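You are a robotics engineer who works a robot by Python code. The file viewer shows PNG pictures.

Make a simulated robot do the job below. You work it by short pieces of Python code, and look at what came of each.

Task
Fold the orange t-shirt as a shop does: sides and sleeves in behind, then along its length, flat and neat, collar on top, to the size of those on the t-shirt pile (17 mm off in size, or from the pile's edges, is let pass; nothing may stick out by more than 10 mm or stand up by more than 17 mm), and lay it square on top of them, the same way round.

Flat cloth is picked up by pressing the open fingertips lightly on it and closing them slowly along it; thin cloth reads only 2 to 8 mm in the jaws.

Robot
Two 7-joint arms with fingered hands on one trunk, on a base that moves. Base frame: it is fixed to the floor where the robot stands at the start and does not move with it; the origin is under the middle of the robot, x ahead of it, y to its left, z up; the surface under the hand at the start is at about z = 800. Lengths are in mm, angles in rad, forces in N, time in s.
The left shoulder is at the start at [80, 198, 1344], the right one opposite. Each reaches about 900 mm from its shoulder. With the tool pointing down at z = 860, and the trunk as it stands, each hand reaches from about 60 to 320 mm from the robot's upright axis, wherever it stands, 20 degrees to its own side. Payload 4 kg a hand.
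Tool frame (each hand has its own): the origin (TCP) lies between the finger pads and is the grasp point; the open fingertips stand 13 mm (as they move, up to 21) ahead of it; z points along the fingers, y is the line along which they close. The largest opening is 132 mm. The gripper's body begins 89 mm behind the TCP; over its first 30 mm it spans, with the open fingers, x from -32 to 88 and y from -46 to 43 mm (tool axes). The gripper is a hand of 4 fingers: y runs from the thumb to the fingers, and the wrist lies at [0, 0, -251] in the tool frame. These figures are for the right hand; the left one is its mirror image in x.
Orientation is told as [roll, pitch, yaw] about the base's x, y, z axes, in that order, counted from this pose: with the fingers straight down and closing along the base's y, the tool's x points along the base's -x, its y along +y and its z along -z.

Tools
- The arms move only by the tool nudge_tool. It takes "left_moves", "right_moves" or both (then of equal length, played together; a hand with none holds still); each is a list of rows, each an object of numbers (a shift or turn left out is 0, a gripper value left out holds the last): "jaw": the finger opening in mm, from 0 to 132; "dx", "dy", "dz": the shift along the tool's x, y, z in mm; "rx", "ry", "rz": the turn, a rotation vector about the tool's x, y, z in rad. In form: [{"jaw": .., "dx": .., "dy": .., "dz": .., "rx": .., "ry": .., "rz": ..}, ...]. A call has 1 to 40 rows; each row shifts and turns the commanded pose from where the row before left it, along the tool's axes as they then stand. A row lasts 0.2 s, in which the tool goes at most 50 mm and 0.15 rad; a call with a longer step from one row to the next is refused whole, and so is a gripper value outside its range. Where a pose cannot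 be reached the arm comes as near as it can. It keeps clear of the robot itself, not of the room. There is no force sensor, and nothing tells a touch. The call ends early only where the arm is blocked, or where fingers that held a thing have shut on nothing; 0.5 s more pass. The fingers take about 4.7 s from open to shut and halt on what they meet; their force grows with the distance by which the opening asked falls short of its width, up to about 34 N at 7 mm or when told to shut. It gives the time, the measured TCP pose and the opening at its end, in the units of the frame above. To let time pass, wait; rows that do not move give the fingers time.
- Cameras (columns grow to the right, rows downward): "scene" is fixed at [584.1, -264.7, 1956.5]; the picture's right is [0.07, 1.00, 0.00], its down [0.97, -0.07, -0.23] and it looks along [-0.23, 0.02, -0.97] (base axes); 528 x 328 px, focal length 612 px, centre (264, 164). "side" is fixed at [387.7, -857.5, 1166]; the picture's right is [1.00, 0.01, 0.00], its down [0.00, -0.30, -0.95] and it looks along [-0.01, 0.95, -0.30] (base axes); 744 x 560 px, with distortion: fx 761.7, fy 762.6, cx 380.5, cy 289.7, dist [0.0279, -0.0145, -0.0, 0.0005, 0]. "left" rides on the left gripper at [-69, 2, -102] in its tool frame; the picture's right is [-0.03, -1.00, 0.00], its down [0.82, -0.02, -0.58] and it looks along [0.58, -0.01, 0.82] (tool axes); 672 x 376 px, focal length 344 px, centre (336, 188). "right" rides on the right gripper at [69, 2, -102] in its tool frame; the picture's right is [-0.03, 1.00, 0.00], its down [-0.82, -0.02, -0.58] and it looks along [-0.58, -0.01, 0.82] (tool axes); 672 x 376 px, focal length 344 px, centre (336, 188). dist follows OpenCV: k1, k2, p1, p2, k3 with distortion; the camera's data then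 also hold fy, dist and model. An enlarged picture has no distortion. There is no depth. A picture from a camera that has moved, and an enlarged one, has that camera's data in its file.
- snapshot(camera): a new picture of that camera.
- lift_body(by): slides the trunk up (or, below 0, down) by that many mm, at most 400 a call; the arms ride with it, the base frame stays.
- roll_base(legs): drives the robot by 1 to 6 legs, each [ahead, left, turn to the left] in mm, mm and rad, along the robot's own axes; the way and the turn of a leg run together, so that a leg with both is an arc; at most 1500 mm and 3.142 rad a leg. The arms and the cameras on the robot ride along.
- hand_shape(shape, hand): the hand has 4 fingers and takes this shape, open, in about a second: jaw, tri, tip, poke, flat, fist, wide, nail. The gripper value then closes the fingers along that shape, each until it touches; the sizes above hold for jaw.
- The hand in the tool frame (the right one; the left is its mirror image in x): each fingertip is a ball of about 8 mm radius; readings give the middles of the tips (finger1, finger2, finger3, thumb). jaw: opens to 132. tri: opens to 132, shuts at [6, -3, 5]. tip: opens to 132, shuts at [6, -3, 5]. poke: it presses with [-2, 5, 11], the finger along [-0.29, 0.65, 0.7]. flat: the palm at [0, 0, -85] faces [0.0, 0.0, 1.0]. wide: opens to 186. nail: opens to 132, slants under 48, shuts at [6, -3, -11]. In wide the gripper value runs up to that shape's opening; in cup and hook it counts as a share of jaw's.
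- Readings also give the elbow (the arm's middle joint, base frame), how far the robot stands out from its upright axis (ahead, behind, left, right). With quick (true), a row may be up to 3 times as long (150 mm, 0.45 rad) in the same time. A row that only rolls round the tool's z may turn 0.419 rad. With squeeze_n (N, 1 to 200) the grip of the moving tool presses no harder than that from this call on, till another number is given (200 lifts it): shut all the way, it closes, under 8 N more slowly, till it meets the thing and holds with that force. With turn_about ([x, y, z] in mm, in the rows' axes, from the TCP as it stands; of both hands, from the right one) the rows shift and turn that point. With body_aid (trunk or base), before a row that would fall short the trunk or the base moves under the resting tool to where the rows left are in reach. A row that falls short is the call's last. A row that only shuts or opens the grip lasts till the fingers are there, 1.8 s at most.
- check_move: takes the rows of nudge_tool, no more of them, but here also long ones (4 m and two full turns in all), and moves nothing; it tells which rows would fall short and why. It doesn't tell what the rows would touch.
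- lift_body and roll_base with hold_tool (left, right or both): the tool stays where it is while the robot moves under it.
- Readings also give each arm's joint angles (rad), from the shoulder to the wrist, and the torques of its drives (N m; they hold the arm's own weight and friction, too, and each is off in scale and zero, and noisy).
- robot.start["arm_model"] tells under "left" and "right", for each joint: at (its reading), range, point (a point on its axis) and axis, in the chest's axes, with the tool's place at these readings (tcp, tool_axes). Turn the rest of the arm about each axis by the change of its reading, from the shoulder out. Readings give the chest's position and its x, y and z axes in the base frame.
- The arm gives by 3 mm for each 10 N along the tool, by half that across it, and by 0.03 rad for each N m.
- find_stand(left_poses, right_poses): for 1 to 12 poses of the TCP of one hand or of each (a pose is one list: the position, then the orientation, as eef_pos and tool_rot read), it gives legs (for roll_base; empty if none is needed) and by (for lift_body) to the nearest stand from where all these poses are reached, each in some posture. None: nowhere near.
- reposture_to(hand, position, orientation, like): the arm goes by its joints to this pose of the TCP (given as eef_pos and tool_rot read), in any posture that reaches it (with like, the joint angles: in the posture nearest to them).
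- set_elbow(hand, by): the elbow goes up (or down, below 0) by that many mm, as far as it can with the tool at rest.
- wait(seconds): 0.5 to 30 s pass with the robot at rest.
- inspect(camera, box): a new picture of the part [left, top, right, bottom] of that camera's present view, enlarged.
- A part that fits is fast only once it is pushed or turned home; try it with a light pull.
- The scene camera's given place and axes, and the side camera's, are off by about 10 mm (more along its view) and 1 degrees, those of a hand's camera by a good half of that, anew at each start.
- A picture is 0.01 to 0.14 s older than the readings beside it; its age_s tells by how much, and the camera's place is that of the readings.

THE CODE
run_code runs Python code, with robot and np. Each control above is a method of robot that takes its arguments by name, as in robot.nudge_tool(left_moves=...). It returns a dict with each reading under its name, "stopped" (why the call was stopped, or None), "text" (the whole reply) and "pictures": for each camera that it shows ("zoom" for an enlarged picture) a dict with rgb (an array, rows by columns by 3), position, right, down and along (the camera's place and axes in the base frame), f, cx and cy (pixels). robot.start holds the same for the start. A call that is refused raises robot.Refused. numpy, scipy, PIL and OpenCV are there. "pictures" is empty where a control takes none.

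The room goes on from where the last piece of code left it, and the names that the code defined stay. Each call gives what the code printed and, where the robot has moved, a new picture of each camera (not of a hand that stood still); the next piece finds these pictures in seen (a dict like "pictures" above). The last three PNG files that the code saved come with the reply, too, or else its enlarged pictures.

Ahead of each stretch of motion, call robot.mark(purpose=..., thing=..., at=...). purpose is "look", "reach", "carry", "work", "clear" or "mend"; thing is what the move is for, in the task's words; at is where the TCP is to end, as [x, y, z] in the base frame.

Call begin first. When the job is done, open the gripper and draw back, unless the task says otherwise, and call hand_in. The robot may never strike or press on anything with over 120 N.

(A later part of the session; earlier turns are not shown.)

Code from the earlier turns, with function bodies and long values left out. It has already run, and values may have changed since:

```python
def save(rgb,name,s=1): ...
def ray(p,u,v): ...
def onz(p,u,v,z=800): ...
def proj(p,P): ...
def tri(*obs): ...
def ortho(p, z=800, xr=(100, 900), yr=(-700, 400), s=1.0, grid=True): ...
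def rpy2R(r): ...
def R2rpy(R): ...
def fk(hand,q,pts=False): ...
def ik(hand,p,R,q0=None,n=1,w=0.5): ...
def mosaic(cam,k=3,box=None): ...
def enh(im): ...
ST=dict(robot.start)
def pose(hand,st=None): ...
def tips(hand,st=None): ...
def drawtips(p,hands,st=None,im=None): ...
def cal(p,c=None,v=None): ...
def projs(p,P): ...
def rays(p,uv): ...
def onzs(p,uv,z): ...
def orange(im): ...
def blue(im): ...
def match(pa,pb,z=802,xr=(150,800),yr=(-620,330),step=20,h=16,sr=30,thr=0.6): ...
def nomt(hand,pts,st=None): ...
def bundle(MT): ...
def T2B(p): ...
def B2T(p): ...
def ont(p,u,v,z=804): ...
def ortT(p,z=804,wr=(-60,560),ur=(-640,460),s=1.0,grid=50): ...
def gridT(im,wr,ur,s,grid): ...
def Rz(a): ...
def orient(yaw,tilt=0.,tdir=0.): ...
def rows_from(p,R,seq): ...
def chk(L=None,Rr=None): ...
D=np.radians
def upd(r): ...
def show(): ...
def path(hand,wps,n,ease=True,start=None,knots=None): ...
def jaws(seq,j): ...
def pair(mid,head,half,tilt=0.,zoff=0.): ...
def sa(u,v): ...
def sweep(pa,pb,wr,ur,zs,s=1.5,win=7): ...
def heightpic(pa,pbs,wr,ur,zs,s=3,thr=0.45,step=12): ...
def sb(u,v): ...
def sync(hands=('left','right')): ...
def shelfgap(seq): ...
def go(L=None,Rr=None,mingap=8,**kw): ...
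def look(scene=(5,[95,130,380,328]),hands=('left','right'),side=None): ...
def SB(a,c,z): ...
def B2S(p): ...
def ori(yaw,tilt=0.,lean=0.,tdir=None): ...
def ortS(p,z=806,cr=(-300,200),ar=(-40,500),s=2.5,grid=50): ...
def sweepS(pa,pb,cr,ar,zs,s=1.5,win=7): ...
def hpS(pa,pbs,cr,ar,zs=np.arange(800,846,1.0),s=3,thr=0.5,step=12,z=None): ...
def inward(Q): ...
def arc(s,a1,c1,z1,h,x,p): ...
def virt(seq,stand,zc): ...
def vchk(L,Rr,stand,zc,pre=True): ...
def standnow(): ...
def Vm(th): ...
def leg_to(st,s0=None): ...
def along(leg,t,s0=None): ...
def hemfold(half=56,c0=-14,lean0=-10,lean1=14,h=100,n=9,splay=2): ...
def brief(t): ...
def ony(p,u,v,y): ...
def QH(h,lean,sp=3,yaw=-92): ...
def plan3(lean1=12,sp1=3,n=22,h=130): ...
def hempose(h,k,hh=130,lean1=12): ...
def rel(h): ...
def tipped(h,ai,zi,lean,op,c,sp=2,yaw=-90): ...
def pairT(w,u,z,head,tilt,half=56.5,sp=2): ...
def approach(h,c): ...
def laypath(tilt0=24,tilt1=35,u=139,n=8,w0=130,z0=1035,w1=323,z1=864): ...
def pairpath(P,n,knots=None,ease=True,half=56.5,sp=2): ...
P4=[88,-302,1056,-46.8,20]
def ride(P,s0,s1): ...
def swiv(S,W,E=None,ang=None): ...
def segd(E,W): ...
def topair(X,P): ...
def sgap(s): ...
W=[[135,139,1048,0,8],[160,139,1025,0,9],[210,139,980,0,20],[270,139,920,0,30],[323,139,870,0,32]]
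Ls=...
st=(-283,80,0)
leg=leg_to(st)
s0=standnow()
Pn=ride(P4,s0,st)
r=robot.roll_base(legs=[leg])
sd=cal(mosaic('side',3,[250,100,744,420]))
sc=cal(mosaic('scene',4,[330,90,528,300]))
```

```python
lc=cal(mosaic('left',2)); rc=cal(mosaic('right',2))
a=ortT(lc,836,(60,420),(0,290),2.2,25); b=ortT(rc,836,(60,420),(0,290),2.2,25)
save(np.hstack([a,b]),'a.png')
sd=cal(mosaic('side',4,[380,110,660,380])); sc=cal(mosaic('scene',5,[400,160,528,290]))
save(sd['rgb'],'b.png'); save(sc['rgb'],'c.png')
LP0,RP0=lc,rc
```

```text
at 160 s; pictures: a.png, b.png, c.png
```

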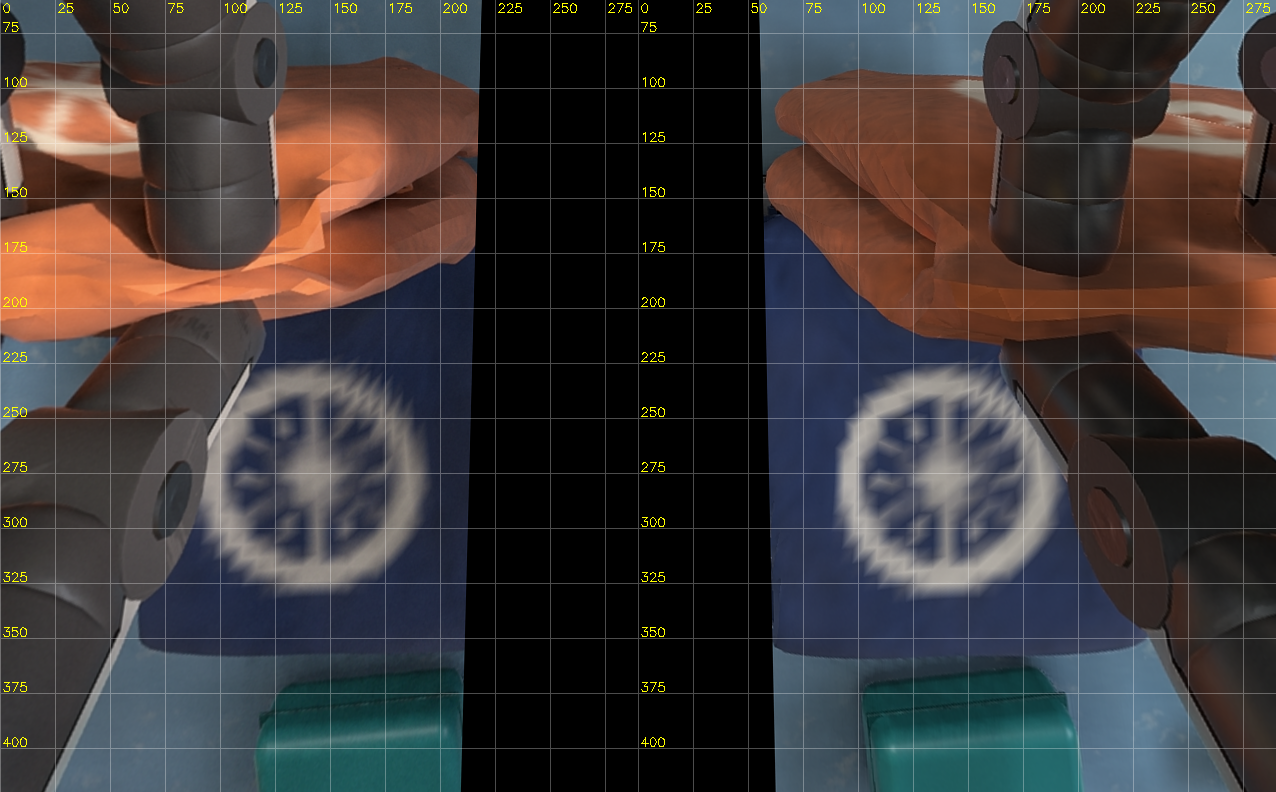

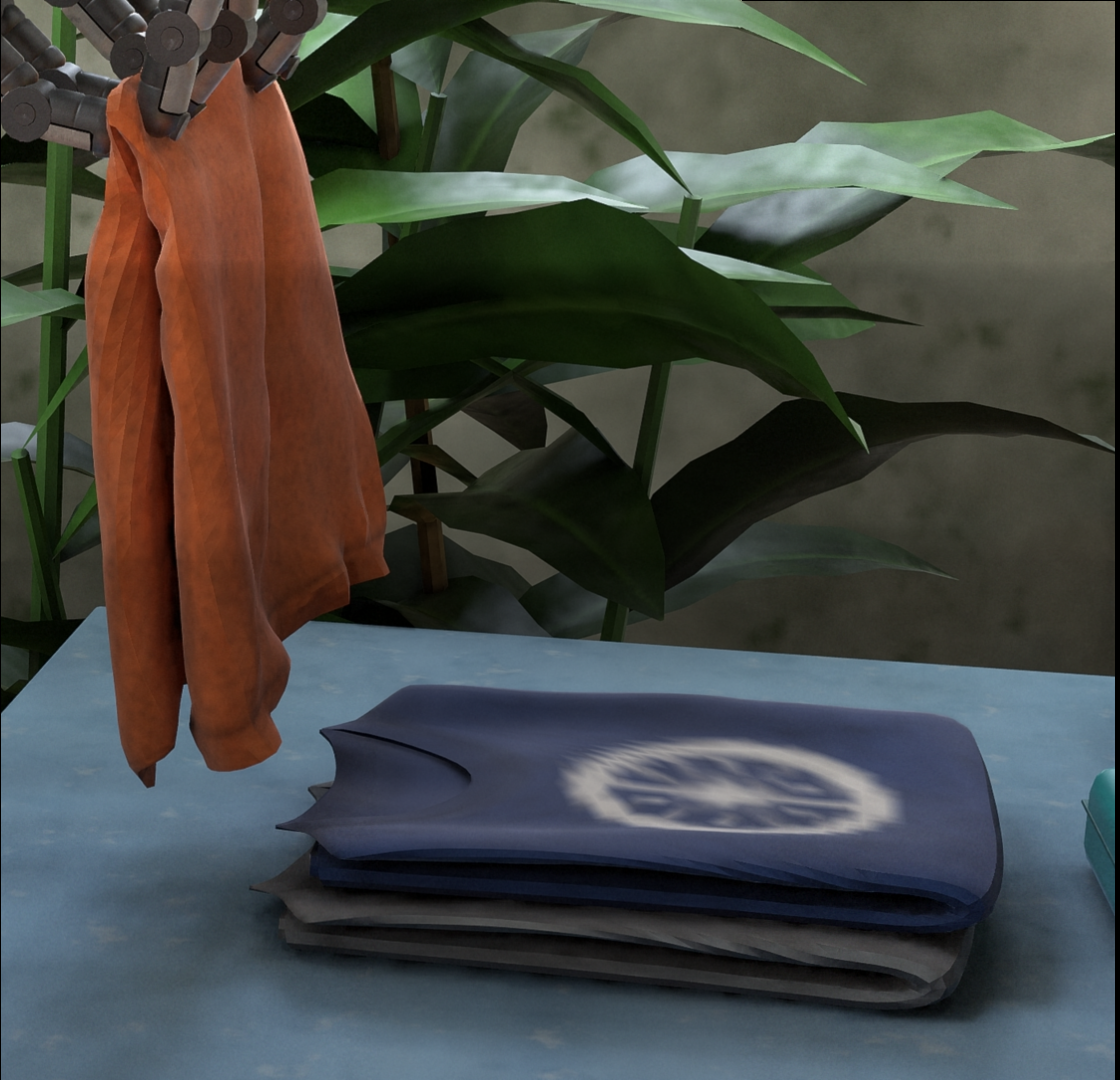

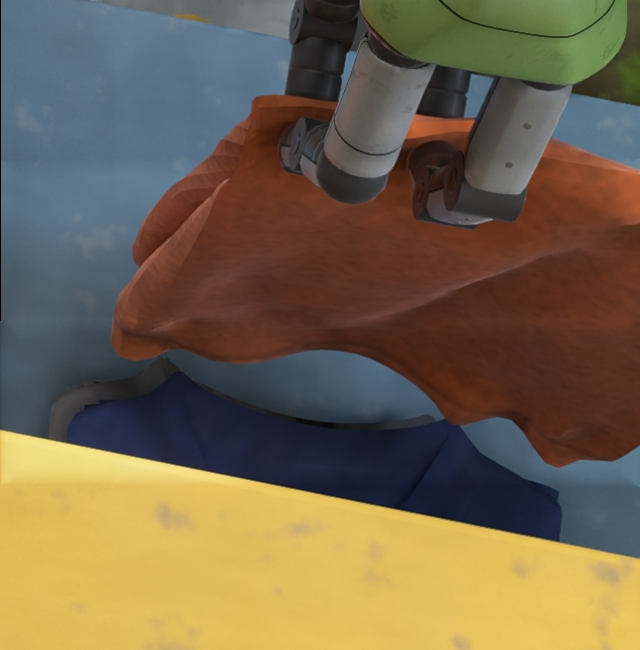

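```python
def onu(p,x,y,u):
    o,d=ray(p,x,y); o=B2T(o); d=B2T(ray(p,x,y)[0]+d)-o
    return (o+d*(u-o[1])/d[1]).round(1)
for nm,x,y,u in [('neck tip R',151,787,90),('shoulder R',125,755,55),('collar half inner',172,748,60),('hem R',213,769,58),('hem R2',280,748,90),('hem L',388,573,226),('hem L2',350,602,200),('top',120,82,47),('navy tip R',276,827,95),('navy tip L',320,731,185),('navy hem',311,878,54),('navy shoulder',330,855,54),('navy fold',990,905,54),('navy fold far',975,735,226),('grey tip',250,887,91),('grey fold',955,985,50)]:
    print(nm,onu(sd,x,y,u))
for nm,a,b in [('hemR',(213,769),(122,355)),('hemL2',(350,602),(556,466)),('navy tip R',(276,827),(180,373)),('navy tip L',(320,731),(450,420))]:
    X,e=tri((sd,*a),(sc,*b)); print(nm,B2T(X).round(1),np.round(e,1))
```

```text
neck tip R [ 98.8  90.  838.3]
shoulder R [ 98.4  55.  860.6]
collar half inner [112.1  60.  862.4]
hem R [125.4  58.  857.4]
hem R2 [140.4  90.  855. ]
hem L [153.2 226.  877. ]
hem L2 [144.1 200.  872.8]
top [  97.5   47.  1065.7]
navy tip R [138.8  95.  826.6]
navy tip L [137.3 185.  830. ]
navy hem [157.3  54.  826.2]
navy shoulder [163.   54.  834.2]
navy fold [355.1  54.  837. ]
navy fold far [355.4 226.  833.4]
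grey tip [131.5  91.  806.8]
grey fold [347.5  50.  812.8]
hemR [133.9  60.3 855.8] [8.9 8.9]
hemL2 [147.9 212.4 868.8] [5.7 5.7]
navy tip R [140.1  89.1 828.7] [0.2 0.2]
navy tip L [137.3 187.7 829.1] [0.4 0.4]
at 160 s; pictures: none, as the robot has not moved
```

```python
U0=139
def blend(L,Rr,n=None):
    """fade the hands' present offsets from the planned path out over n rows"""
    return L,Rr
Pa=[136,U0,1047,0,3]
gl,gr=pairT(*Pa)
L=path('left',[gl],8); Rr=path('right',[gr],8)
print([sgap(s) for s in L])
robot.mark(purpose='carry',thing='orange t-shirt',at=[float(x) for x in gl[0]])
r=go(L,Rr); show(); print(ST['left_joint angles'],ST['right_joint angles'])
sd=cal(mosaic('side',4,[380,110,660,380])); sc=cal(mosaic('scene',5,[400,160,528,290]))
save(sd['rgb'],'b.png'); save(sc['rgb'],'c.png')
```

```text
[86, 81, 75, 69, 63, 58, 53, 49]
left T [ 136.   196.8 1045.8] err [ 0.3  1.2 -1.2] rot err [-0.008 -0.002 -0.   ] jaw 15.1 tipz [1.5 0.8 2.2 2.5] low [1035.2 1037.3 1037.  1035. ] tq [0.06, 6.88, 13.29, 6.04, 0.03, -0.14, 0.11]
right T [ 135.    83.5 1047.4] err [-0.7  1.2  0.4] rot err [-0.001 -0.004  0.003] jaw 15.5 tipz [1.7 1.4 2.4 2.7] low [1036.7 1038.1 1038.1 1036.6] tq [-0.4, 7.59, 13.29, 5.35, -0.13, -0.03, 0.17]
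t 162.6 base [47.7, 152.5, -0.266] chest [50.0, 150.4, 1365.8]
[-0.211, -0.682, 1.646, 1.155, 1.902, 2.836, -1.044] [-0.538, -0.408, 1.504, 1.035, 1.831, 2.88, -0.782]
at 163 s; pictures: scene, right, left, side, b.png, c.png
```

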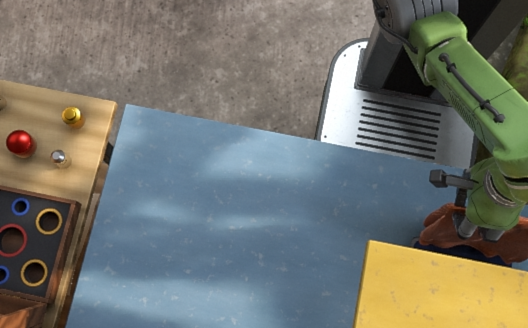

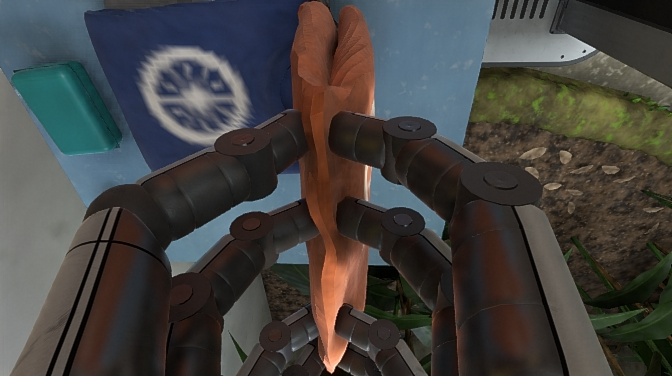

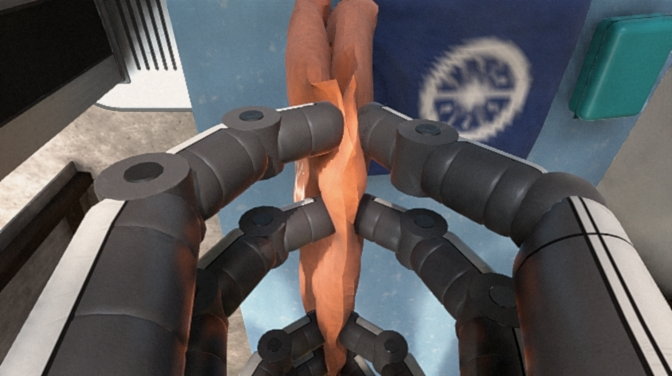

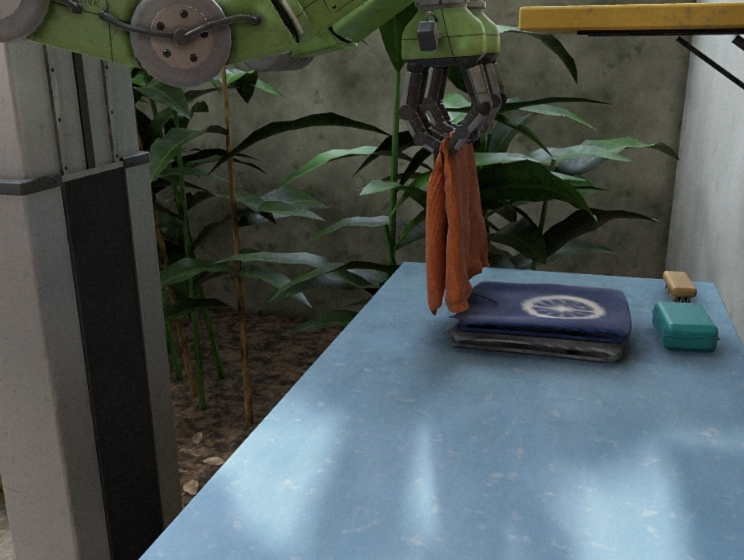

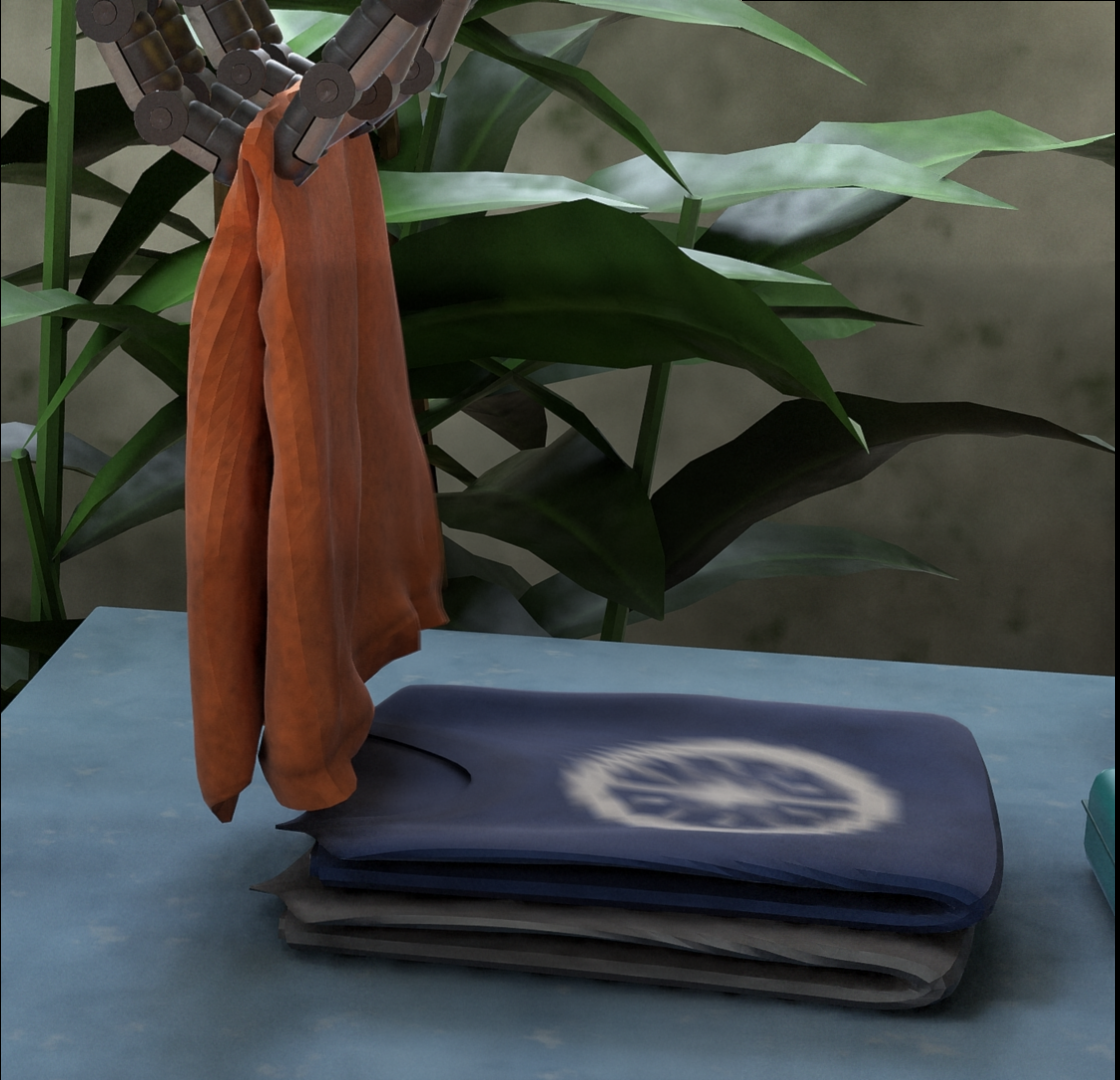

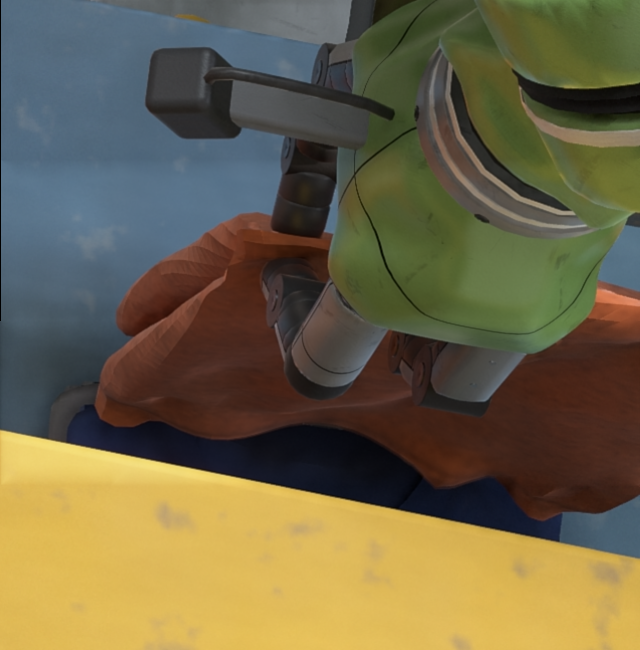

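```python
Wp=[Pa,[162,U0,1029,0,7],[192,U0,1002,0,14],[236,U0,960,0,25]]
L,Rr=pairpath(Wp,10)
print([sgap(s) for s in L],shelfgap(L))
robot.mark(purpose='carry',thing='orange t-shirt',at=[float(x) for x in pairT(327,U0,874,0,33)[0][0]])
r=go(L,Rr); show()
sd=cal(mosaic('side',4,[400,130,680,380])); sc=cal(mosaic('scene',5,[400,160,528,290]))
save(sd['rgb'],'b.png'); save(sc['rgb'],'c.png')
```

```text
[45, 41, 37, 36, 35, 38, 38, 37, 38, 39] [38, 32, 27, 25, 26, 30, 30, 30, 31, 33]
left T [235.4 196.2 959.9] err [-0.4  0.8 -0.1] rot err [ 0.001 -0.002 -0.001] jaw 14.8 tipz [1.  1.4 2.6 2.5] low [947.8 948.3 954.7 952.7] tq [-0.32, 8.06, 11.84, 6.34, -0.03, -0.47, 0.11]
right T [235.2  84.1 960.4] err [-0.3  1.8  0.4] rot err [-0.001  0.001  0.002] jaw 15.1 tipz [1.7 1.4 1.7 2.7] low [947.3 947.7 955.1 953.5] tq [-0.23, 8.56, 12.35, 5.83, -0.32, -0.43, 0.15]
t 165.8 base [47.7, 152.5, -0.266] chest [49.9, 150.3, 1365.5]
at 166 s; pictures: scene, right, left, side, b.png, c.png
```

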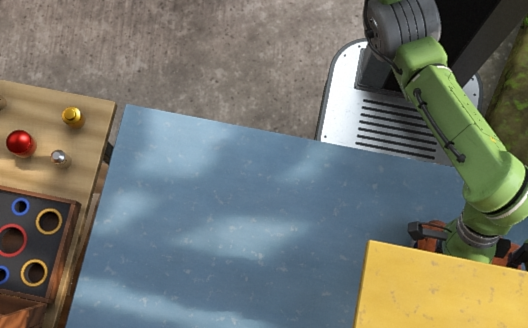

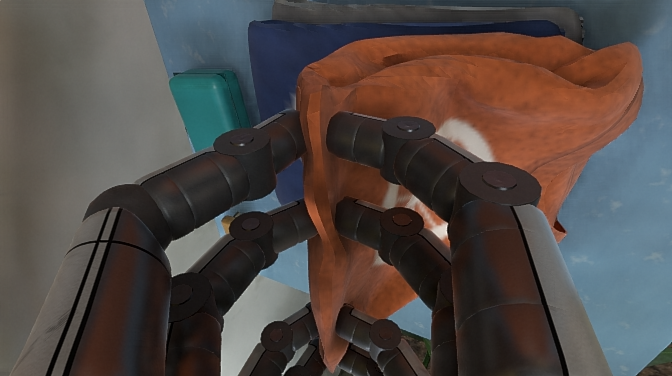

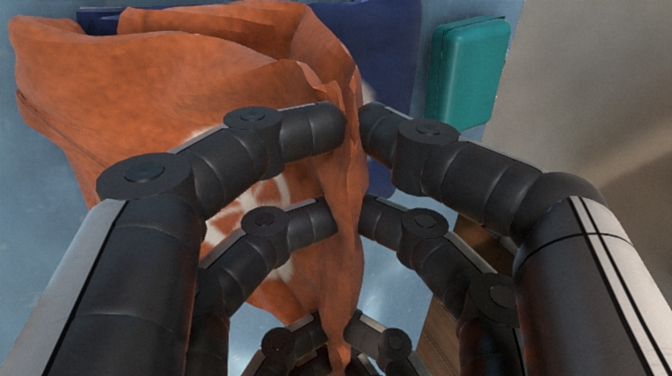

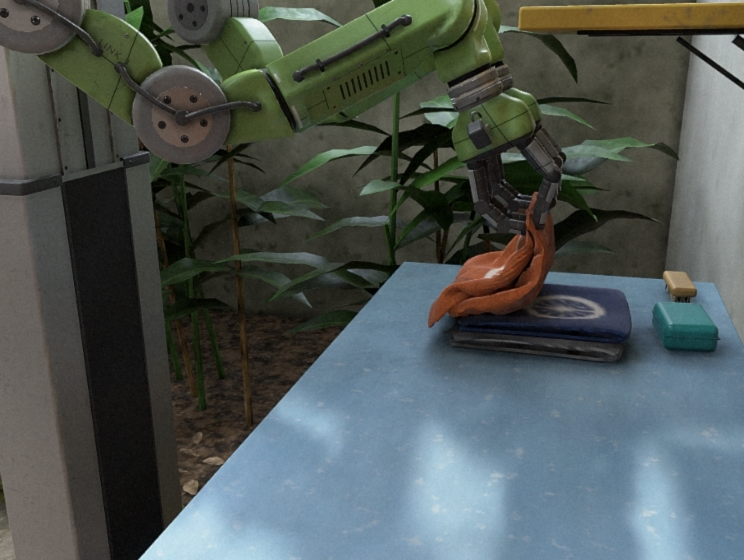

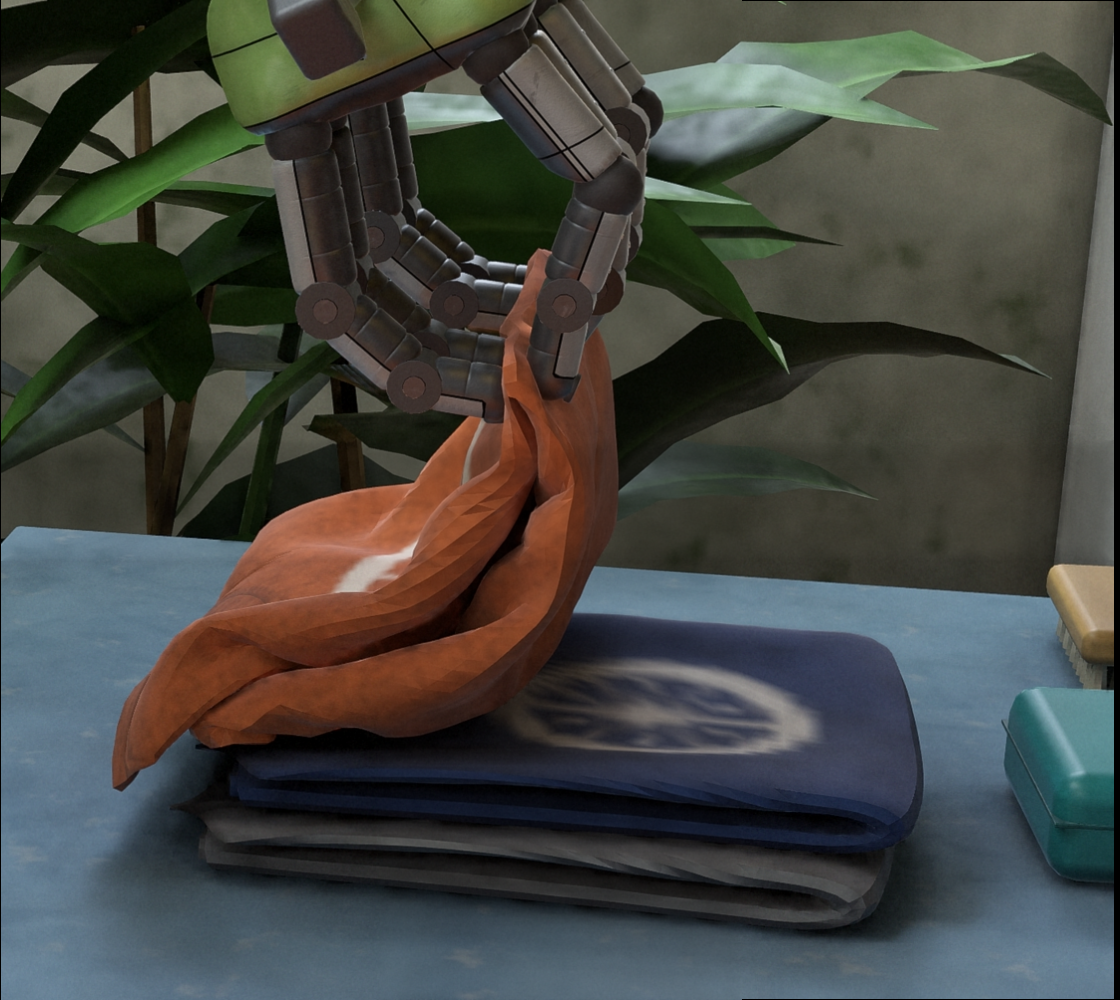

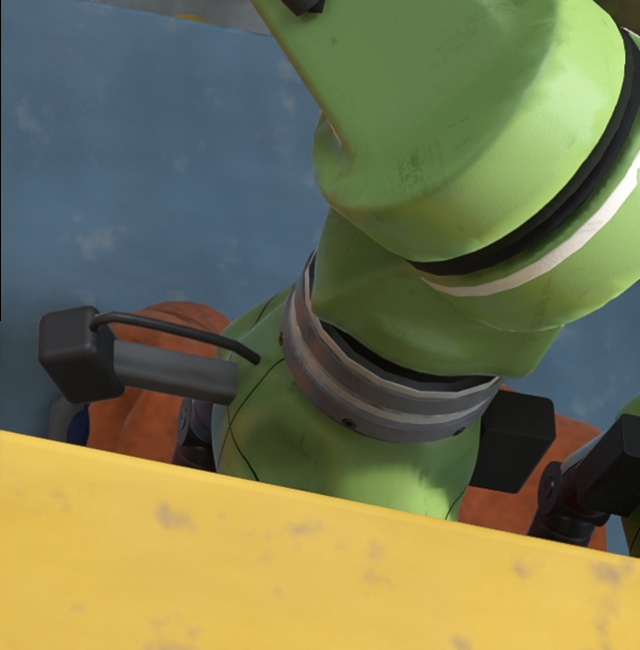

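```python
lc=cal(mosaic('left',2)); rc=cal(mosaic('right',2))
save(lc['rgb'],'a.png'); save(rc['rgb'],'b.png')
a=ortT(lc,850,(90,380),(110,290),3,25); b=ortT(rc,850,(90,380),(0,180),3,25)
save(np.hstack([b,a]),'c.png'); print(B2T(lc['position']),B2T(rc['position']))
```

```text
[ 190.1872256   265.0599859  1045.59057524] [ 189.15713571    8.3984696  1050.29951956]
at 166 s; pictures: a.png, b.png, c.png
```

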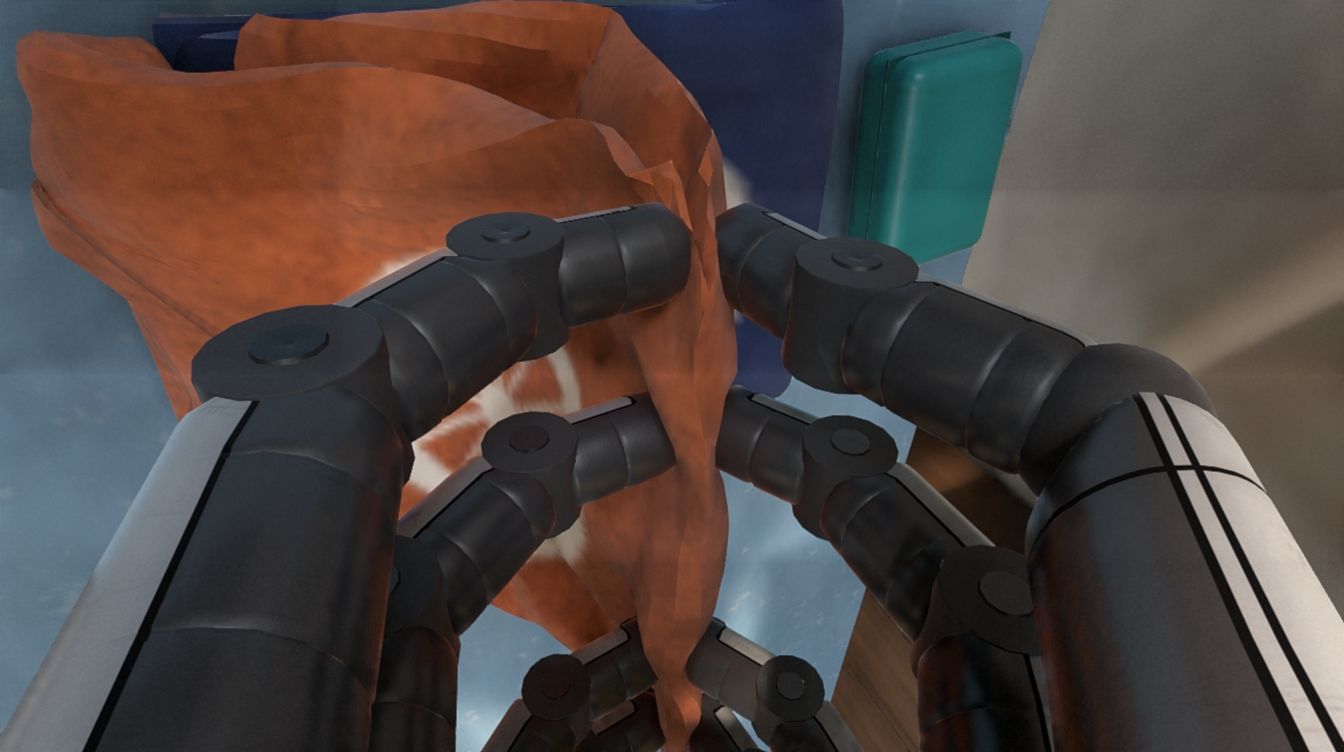

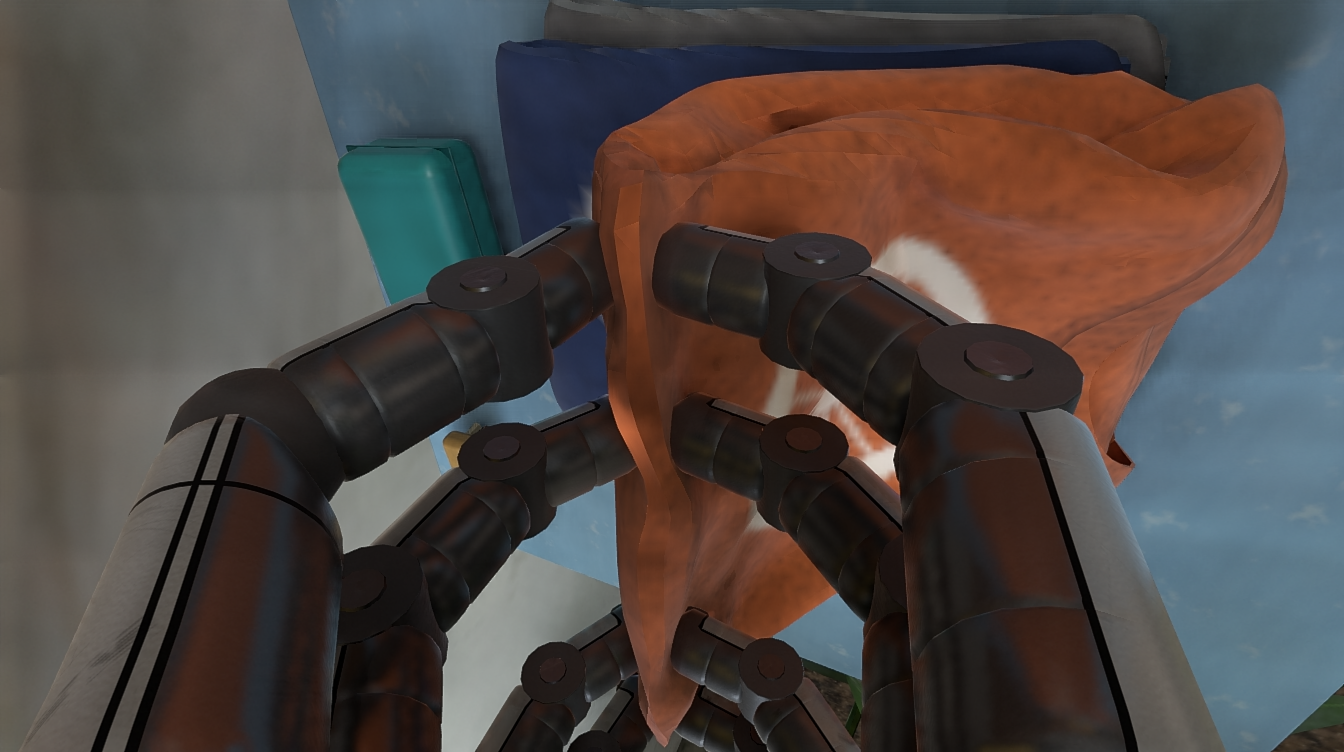

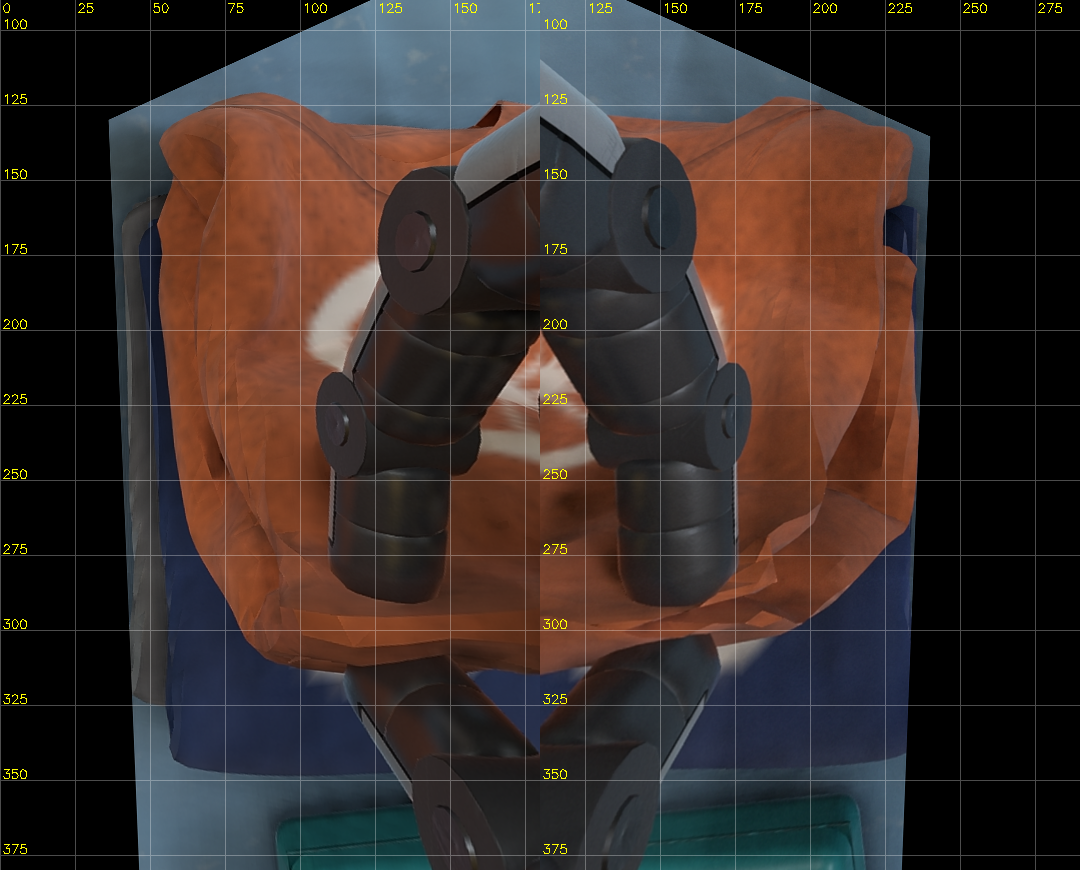

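```python
Pb=[329,137.5,878,0,33]
L,Rr=pairpath([[236,U0,960,0,25],[286,138,919,0,32],Pb],10)
print([sgap(s) for s in L],shelfgap(L))
r=go(L,Rr); show()
lc=cal(mosaic('left',2)); rc=cal(mosaic('right',2))
sd=cal(mosaic('side',5,[420,210,680,380])); sc=cal(mosaic('scene',5,[400,160,528,290]))
save(sd['rgb'],'a.png'); save(sc['rgb'],'b.png')
a=ortT(lc,858,(90,380),(110,290),3,25); b=ortT(rc,858,(90,380),(0,180),3,25)
save(np.hstack([b,a]),'c.png')
```

```text
[38, 37, 37, 33, 30, 26, 26, 27, 30, 32] [34, 34, 31, 26, 22, 18, 16, 17, 20, 22]
left T [329.  194.5 878.5] err [0.1 0.5 0.5] rot err [-0.     0.002 -0.002] jaw 14.4 tipz [1.  1.3 2.7 2.5] low [865.8 866.6 874.6 872.5] tq [-0.08, 11.02, 12.38, 7.11, -0.1, -0.61, 0.07]
right T [328.7  82.2 879.2] err [0.  1.3 1.2] rot err [-0.002 -0.001 -0.002] jaw 14.4 tipz [0.6 1.4 1.7 3.1] low [866.4 865.4 875.1 873.5] tq [-0.22, 11.05, 12.47, 6.23, -0.44, -0.55, 0.15]
t 168.8 base [47.7, 152.5, -0.266] chest [50.7, 150.2, 1365.5]
at 169 s; pictures: scene, right, left, side, a.png, b.png, c.png
```

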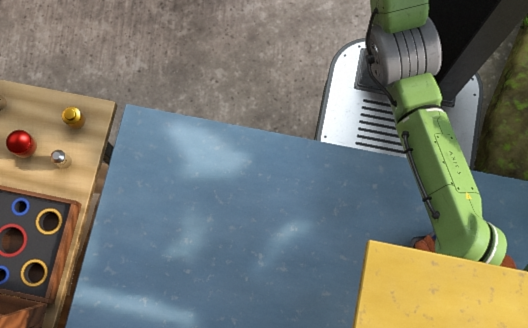

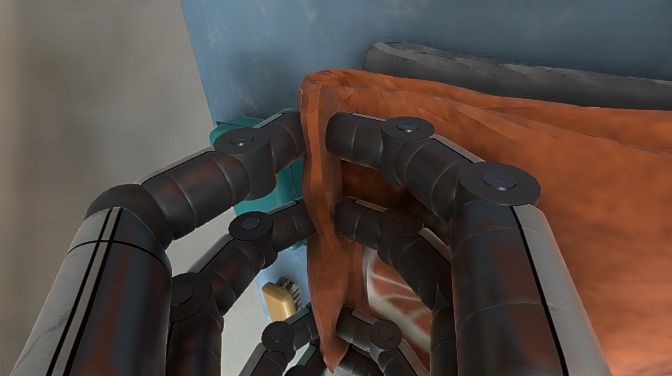

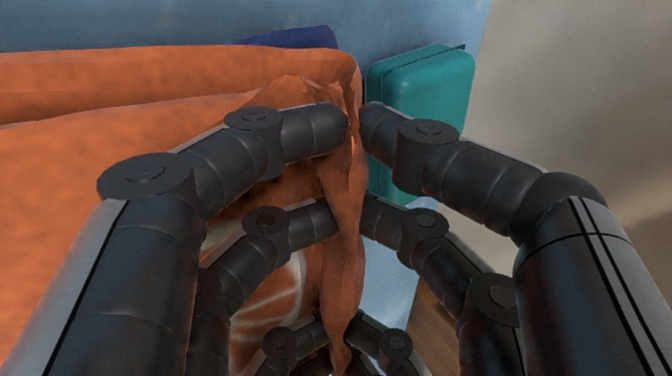

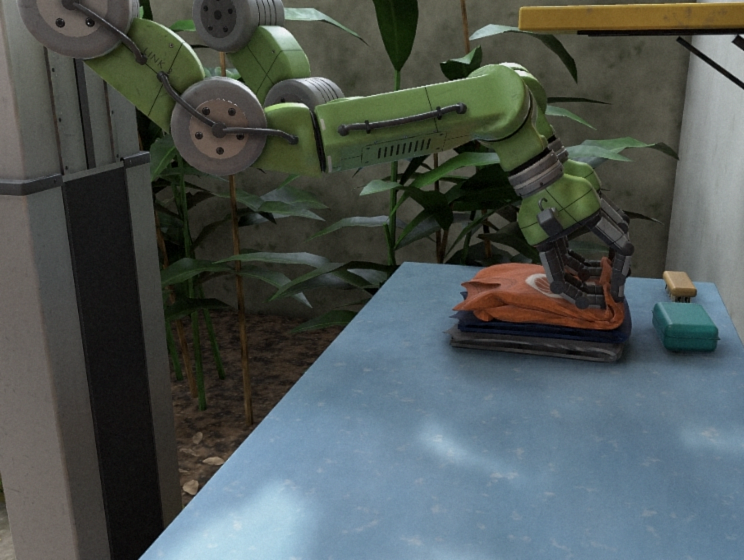

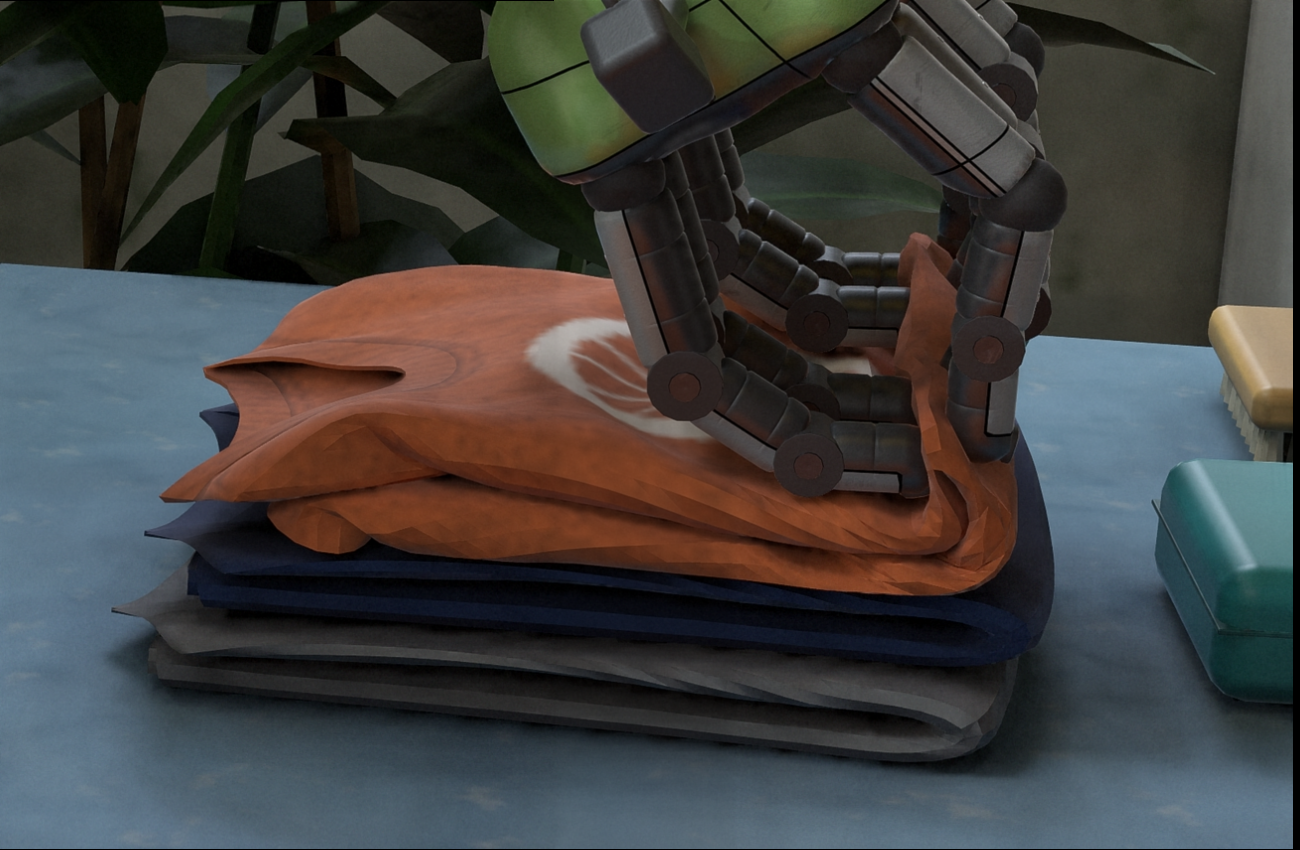

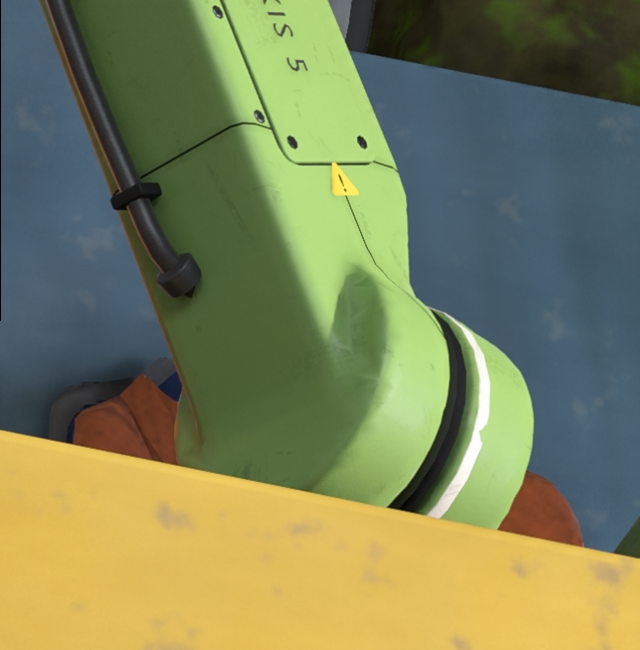

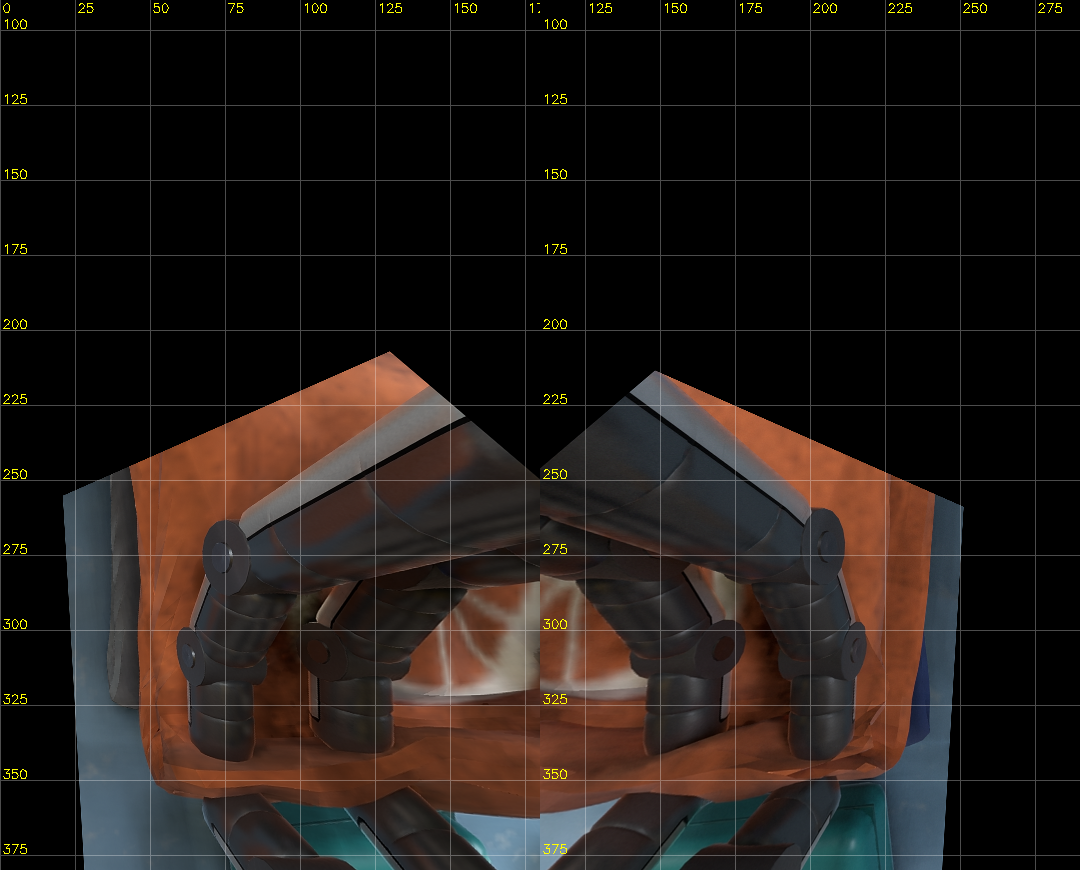

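```python
for nm,x,y,u in [('neck tip R',161,499,84),('neck tip L',204,368,182),('shoulder R',235,502,55),('hump R',365,413,66),('hump R edge',440,476,55),('hem R',268,512,56),('hem R low',335,553,55),('silh',430,267,210),('silh2',600,277,210),('V',405,372,135),('nose',1016,520,50),('nose low',950,595,50),('mid top',700,490,60),('navy tip R',145,535,89),('navy tip L',200,414,187),('navy fold',1040,625,60)]:
    print(nm,onu(sd,x,y,u))
X,e=tri((sd,161,499),(sc,143,374)); print(B2T(X),e)
save(lc['rgb'],'a.png'); save(rc['rgb'],'b.png'); print(B2T(lc['position']),B2T(rc['position']))
```

```text
neck tip R [144.6  84.  840.3]
neck tip L [138.6 182.  844.3]
shoulder R [167.9  55.  851.6]
hump R [197.   66.  873.2]
hump R edge [216.8  55.  862.5]
hem R [175.8  56.  849.4]
hem R low [192.5  55.  840.7]
silh [196.2 210.  869.6]
silh2 [242.3 210.  870. ]
V [198.7 135.  862.4]
nose [347.8  50.  865. ]
nose low [335.   50.  845.5]
mid top [277.   60.  862.6]
navy tip R [139.9  89.  828.5]
navy tip L [137.  187.  829.3]
navy fold [355.9  60.  836.3]
[146.43091791  72.27395324 844.56969002] [0.2510108692889368, 0.2510108692890285]
[272.62452347 263.63895194 957.4204691 ] [270.40465931   6.76584436 961.53743841]
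at 169 s; pictures: a.png, b.png
```

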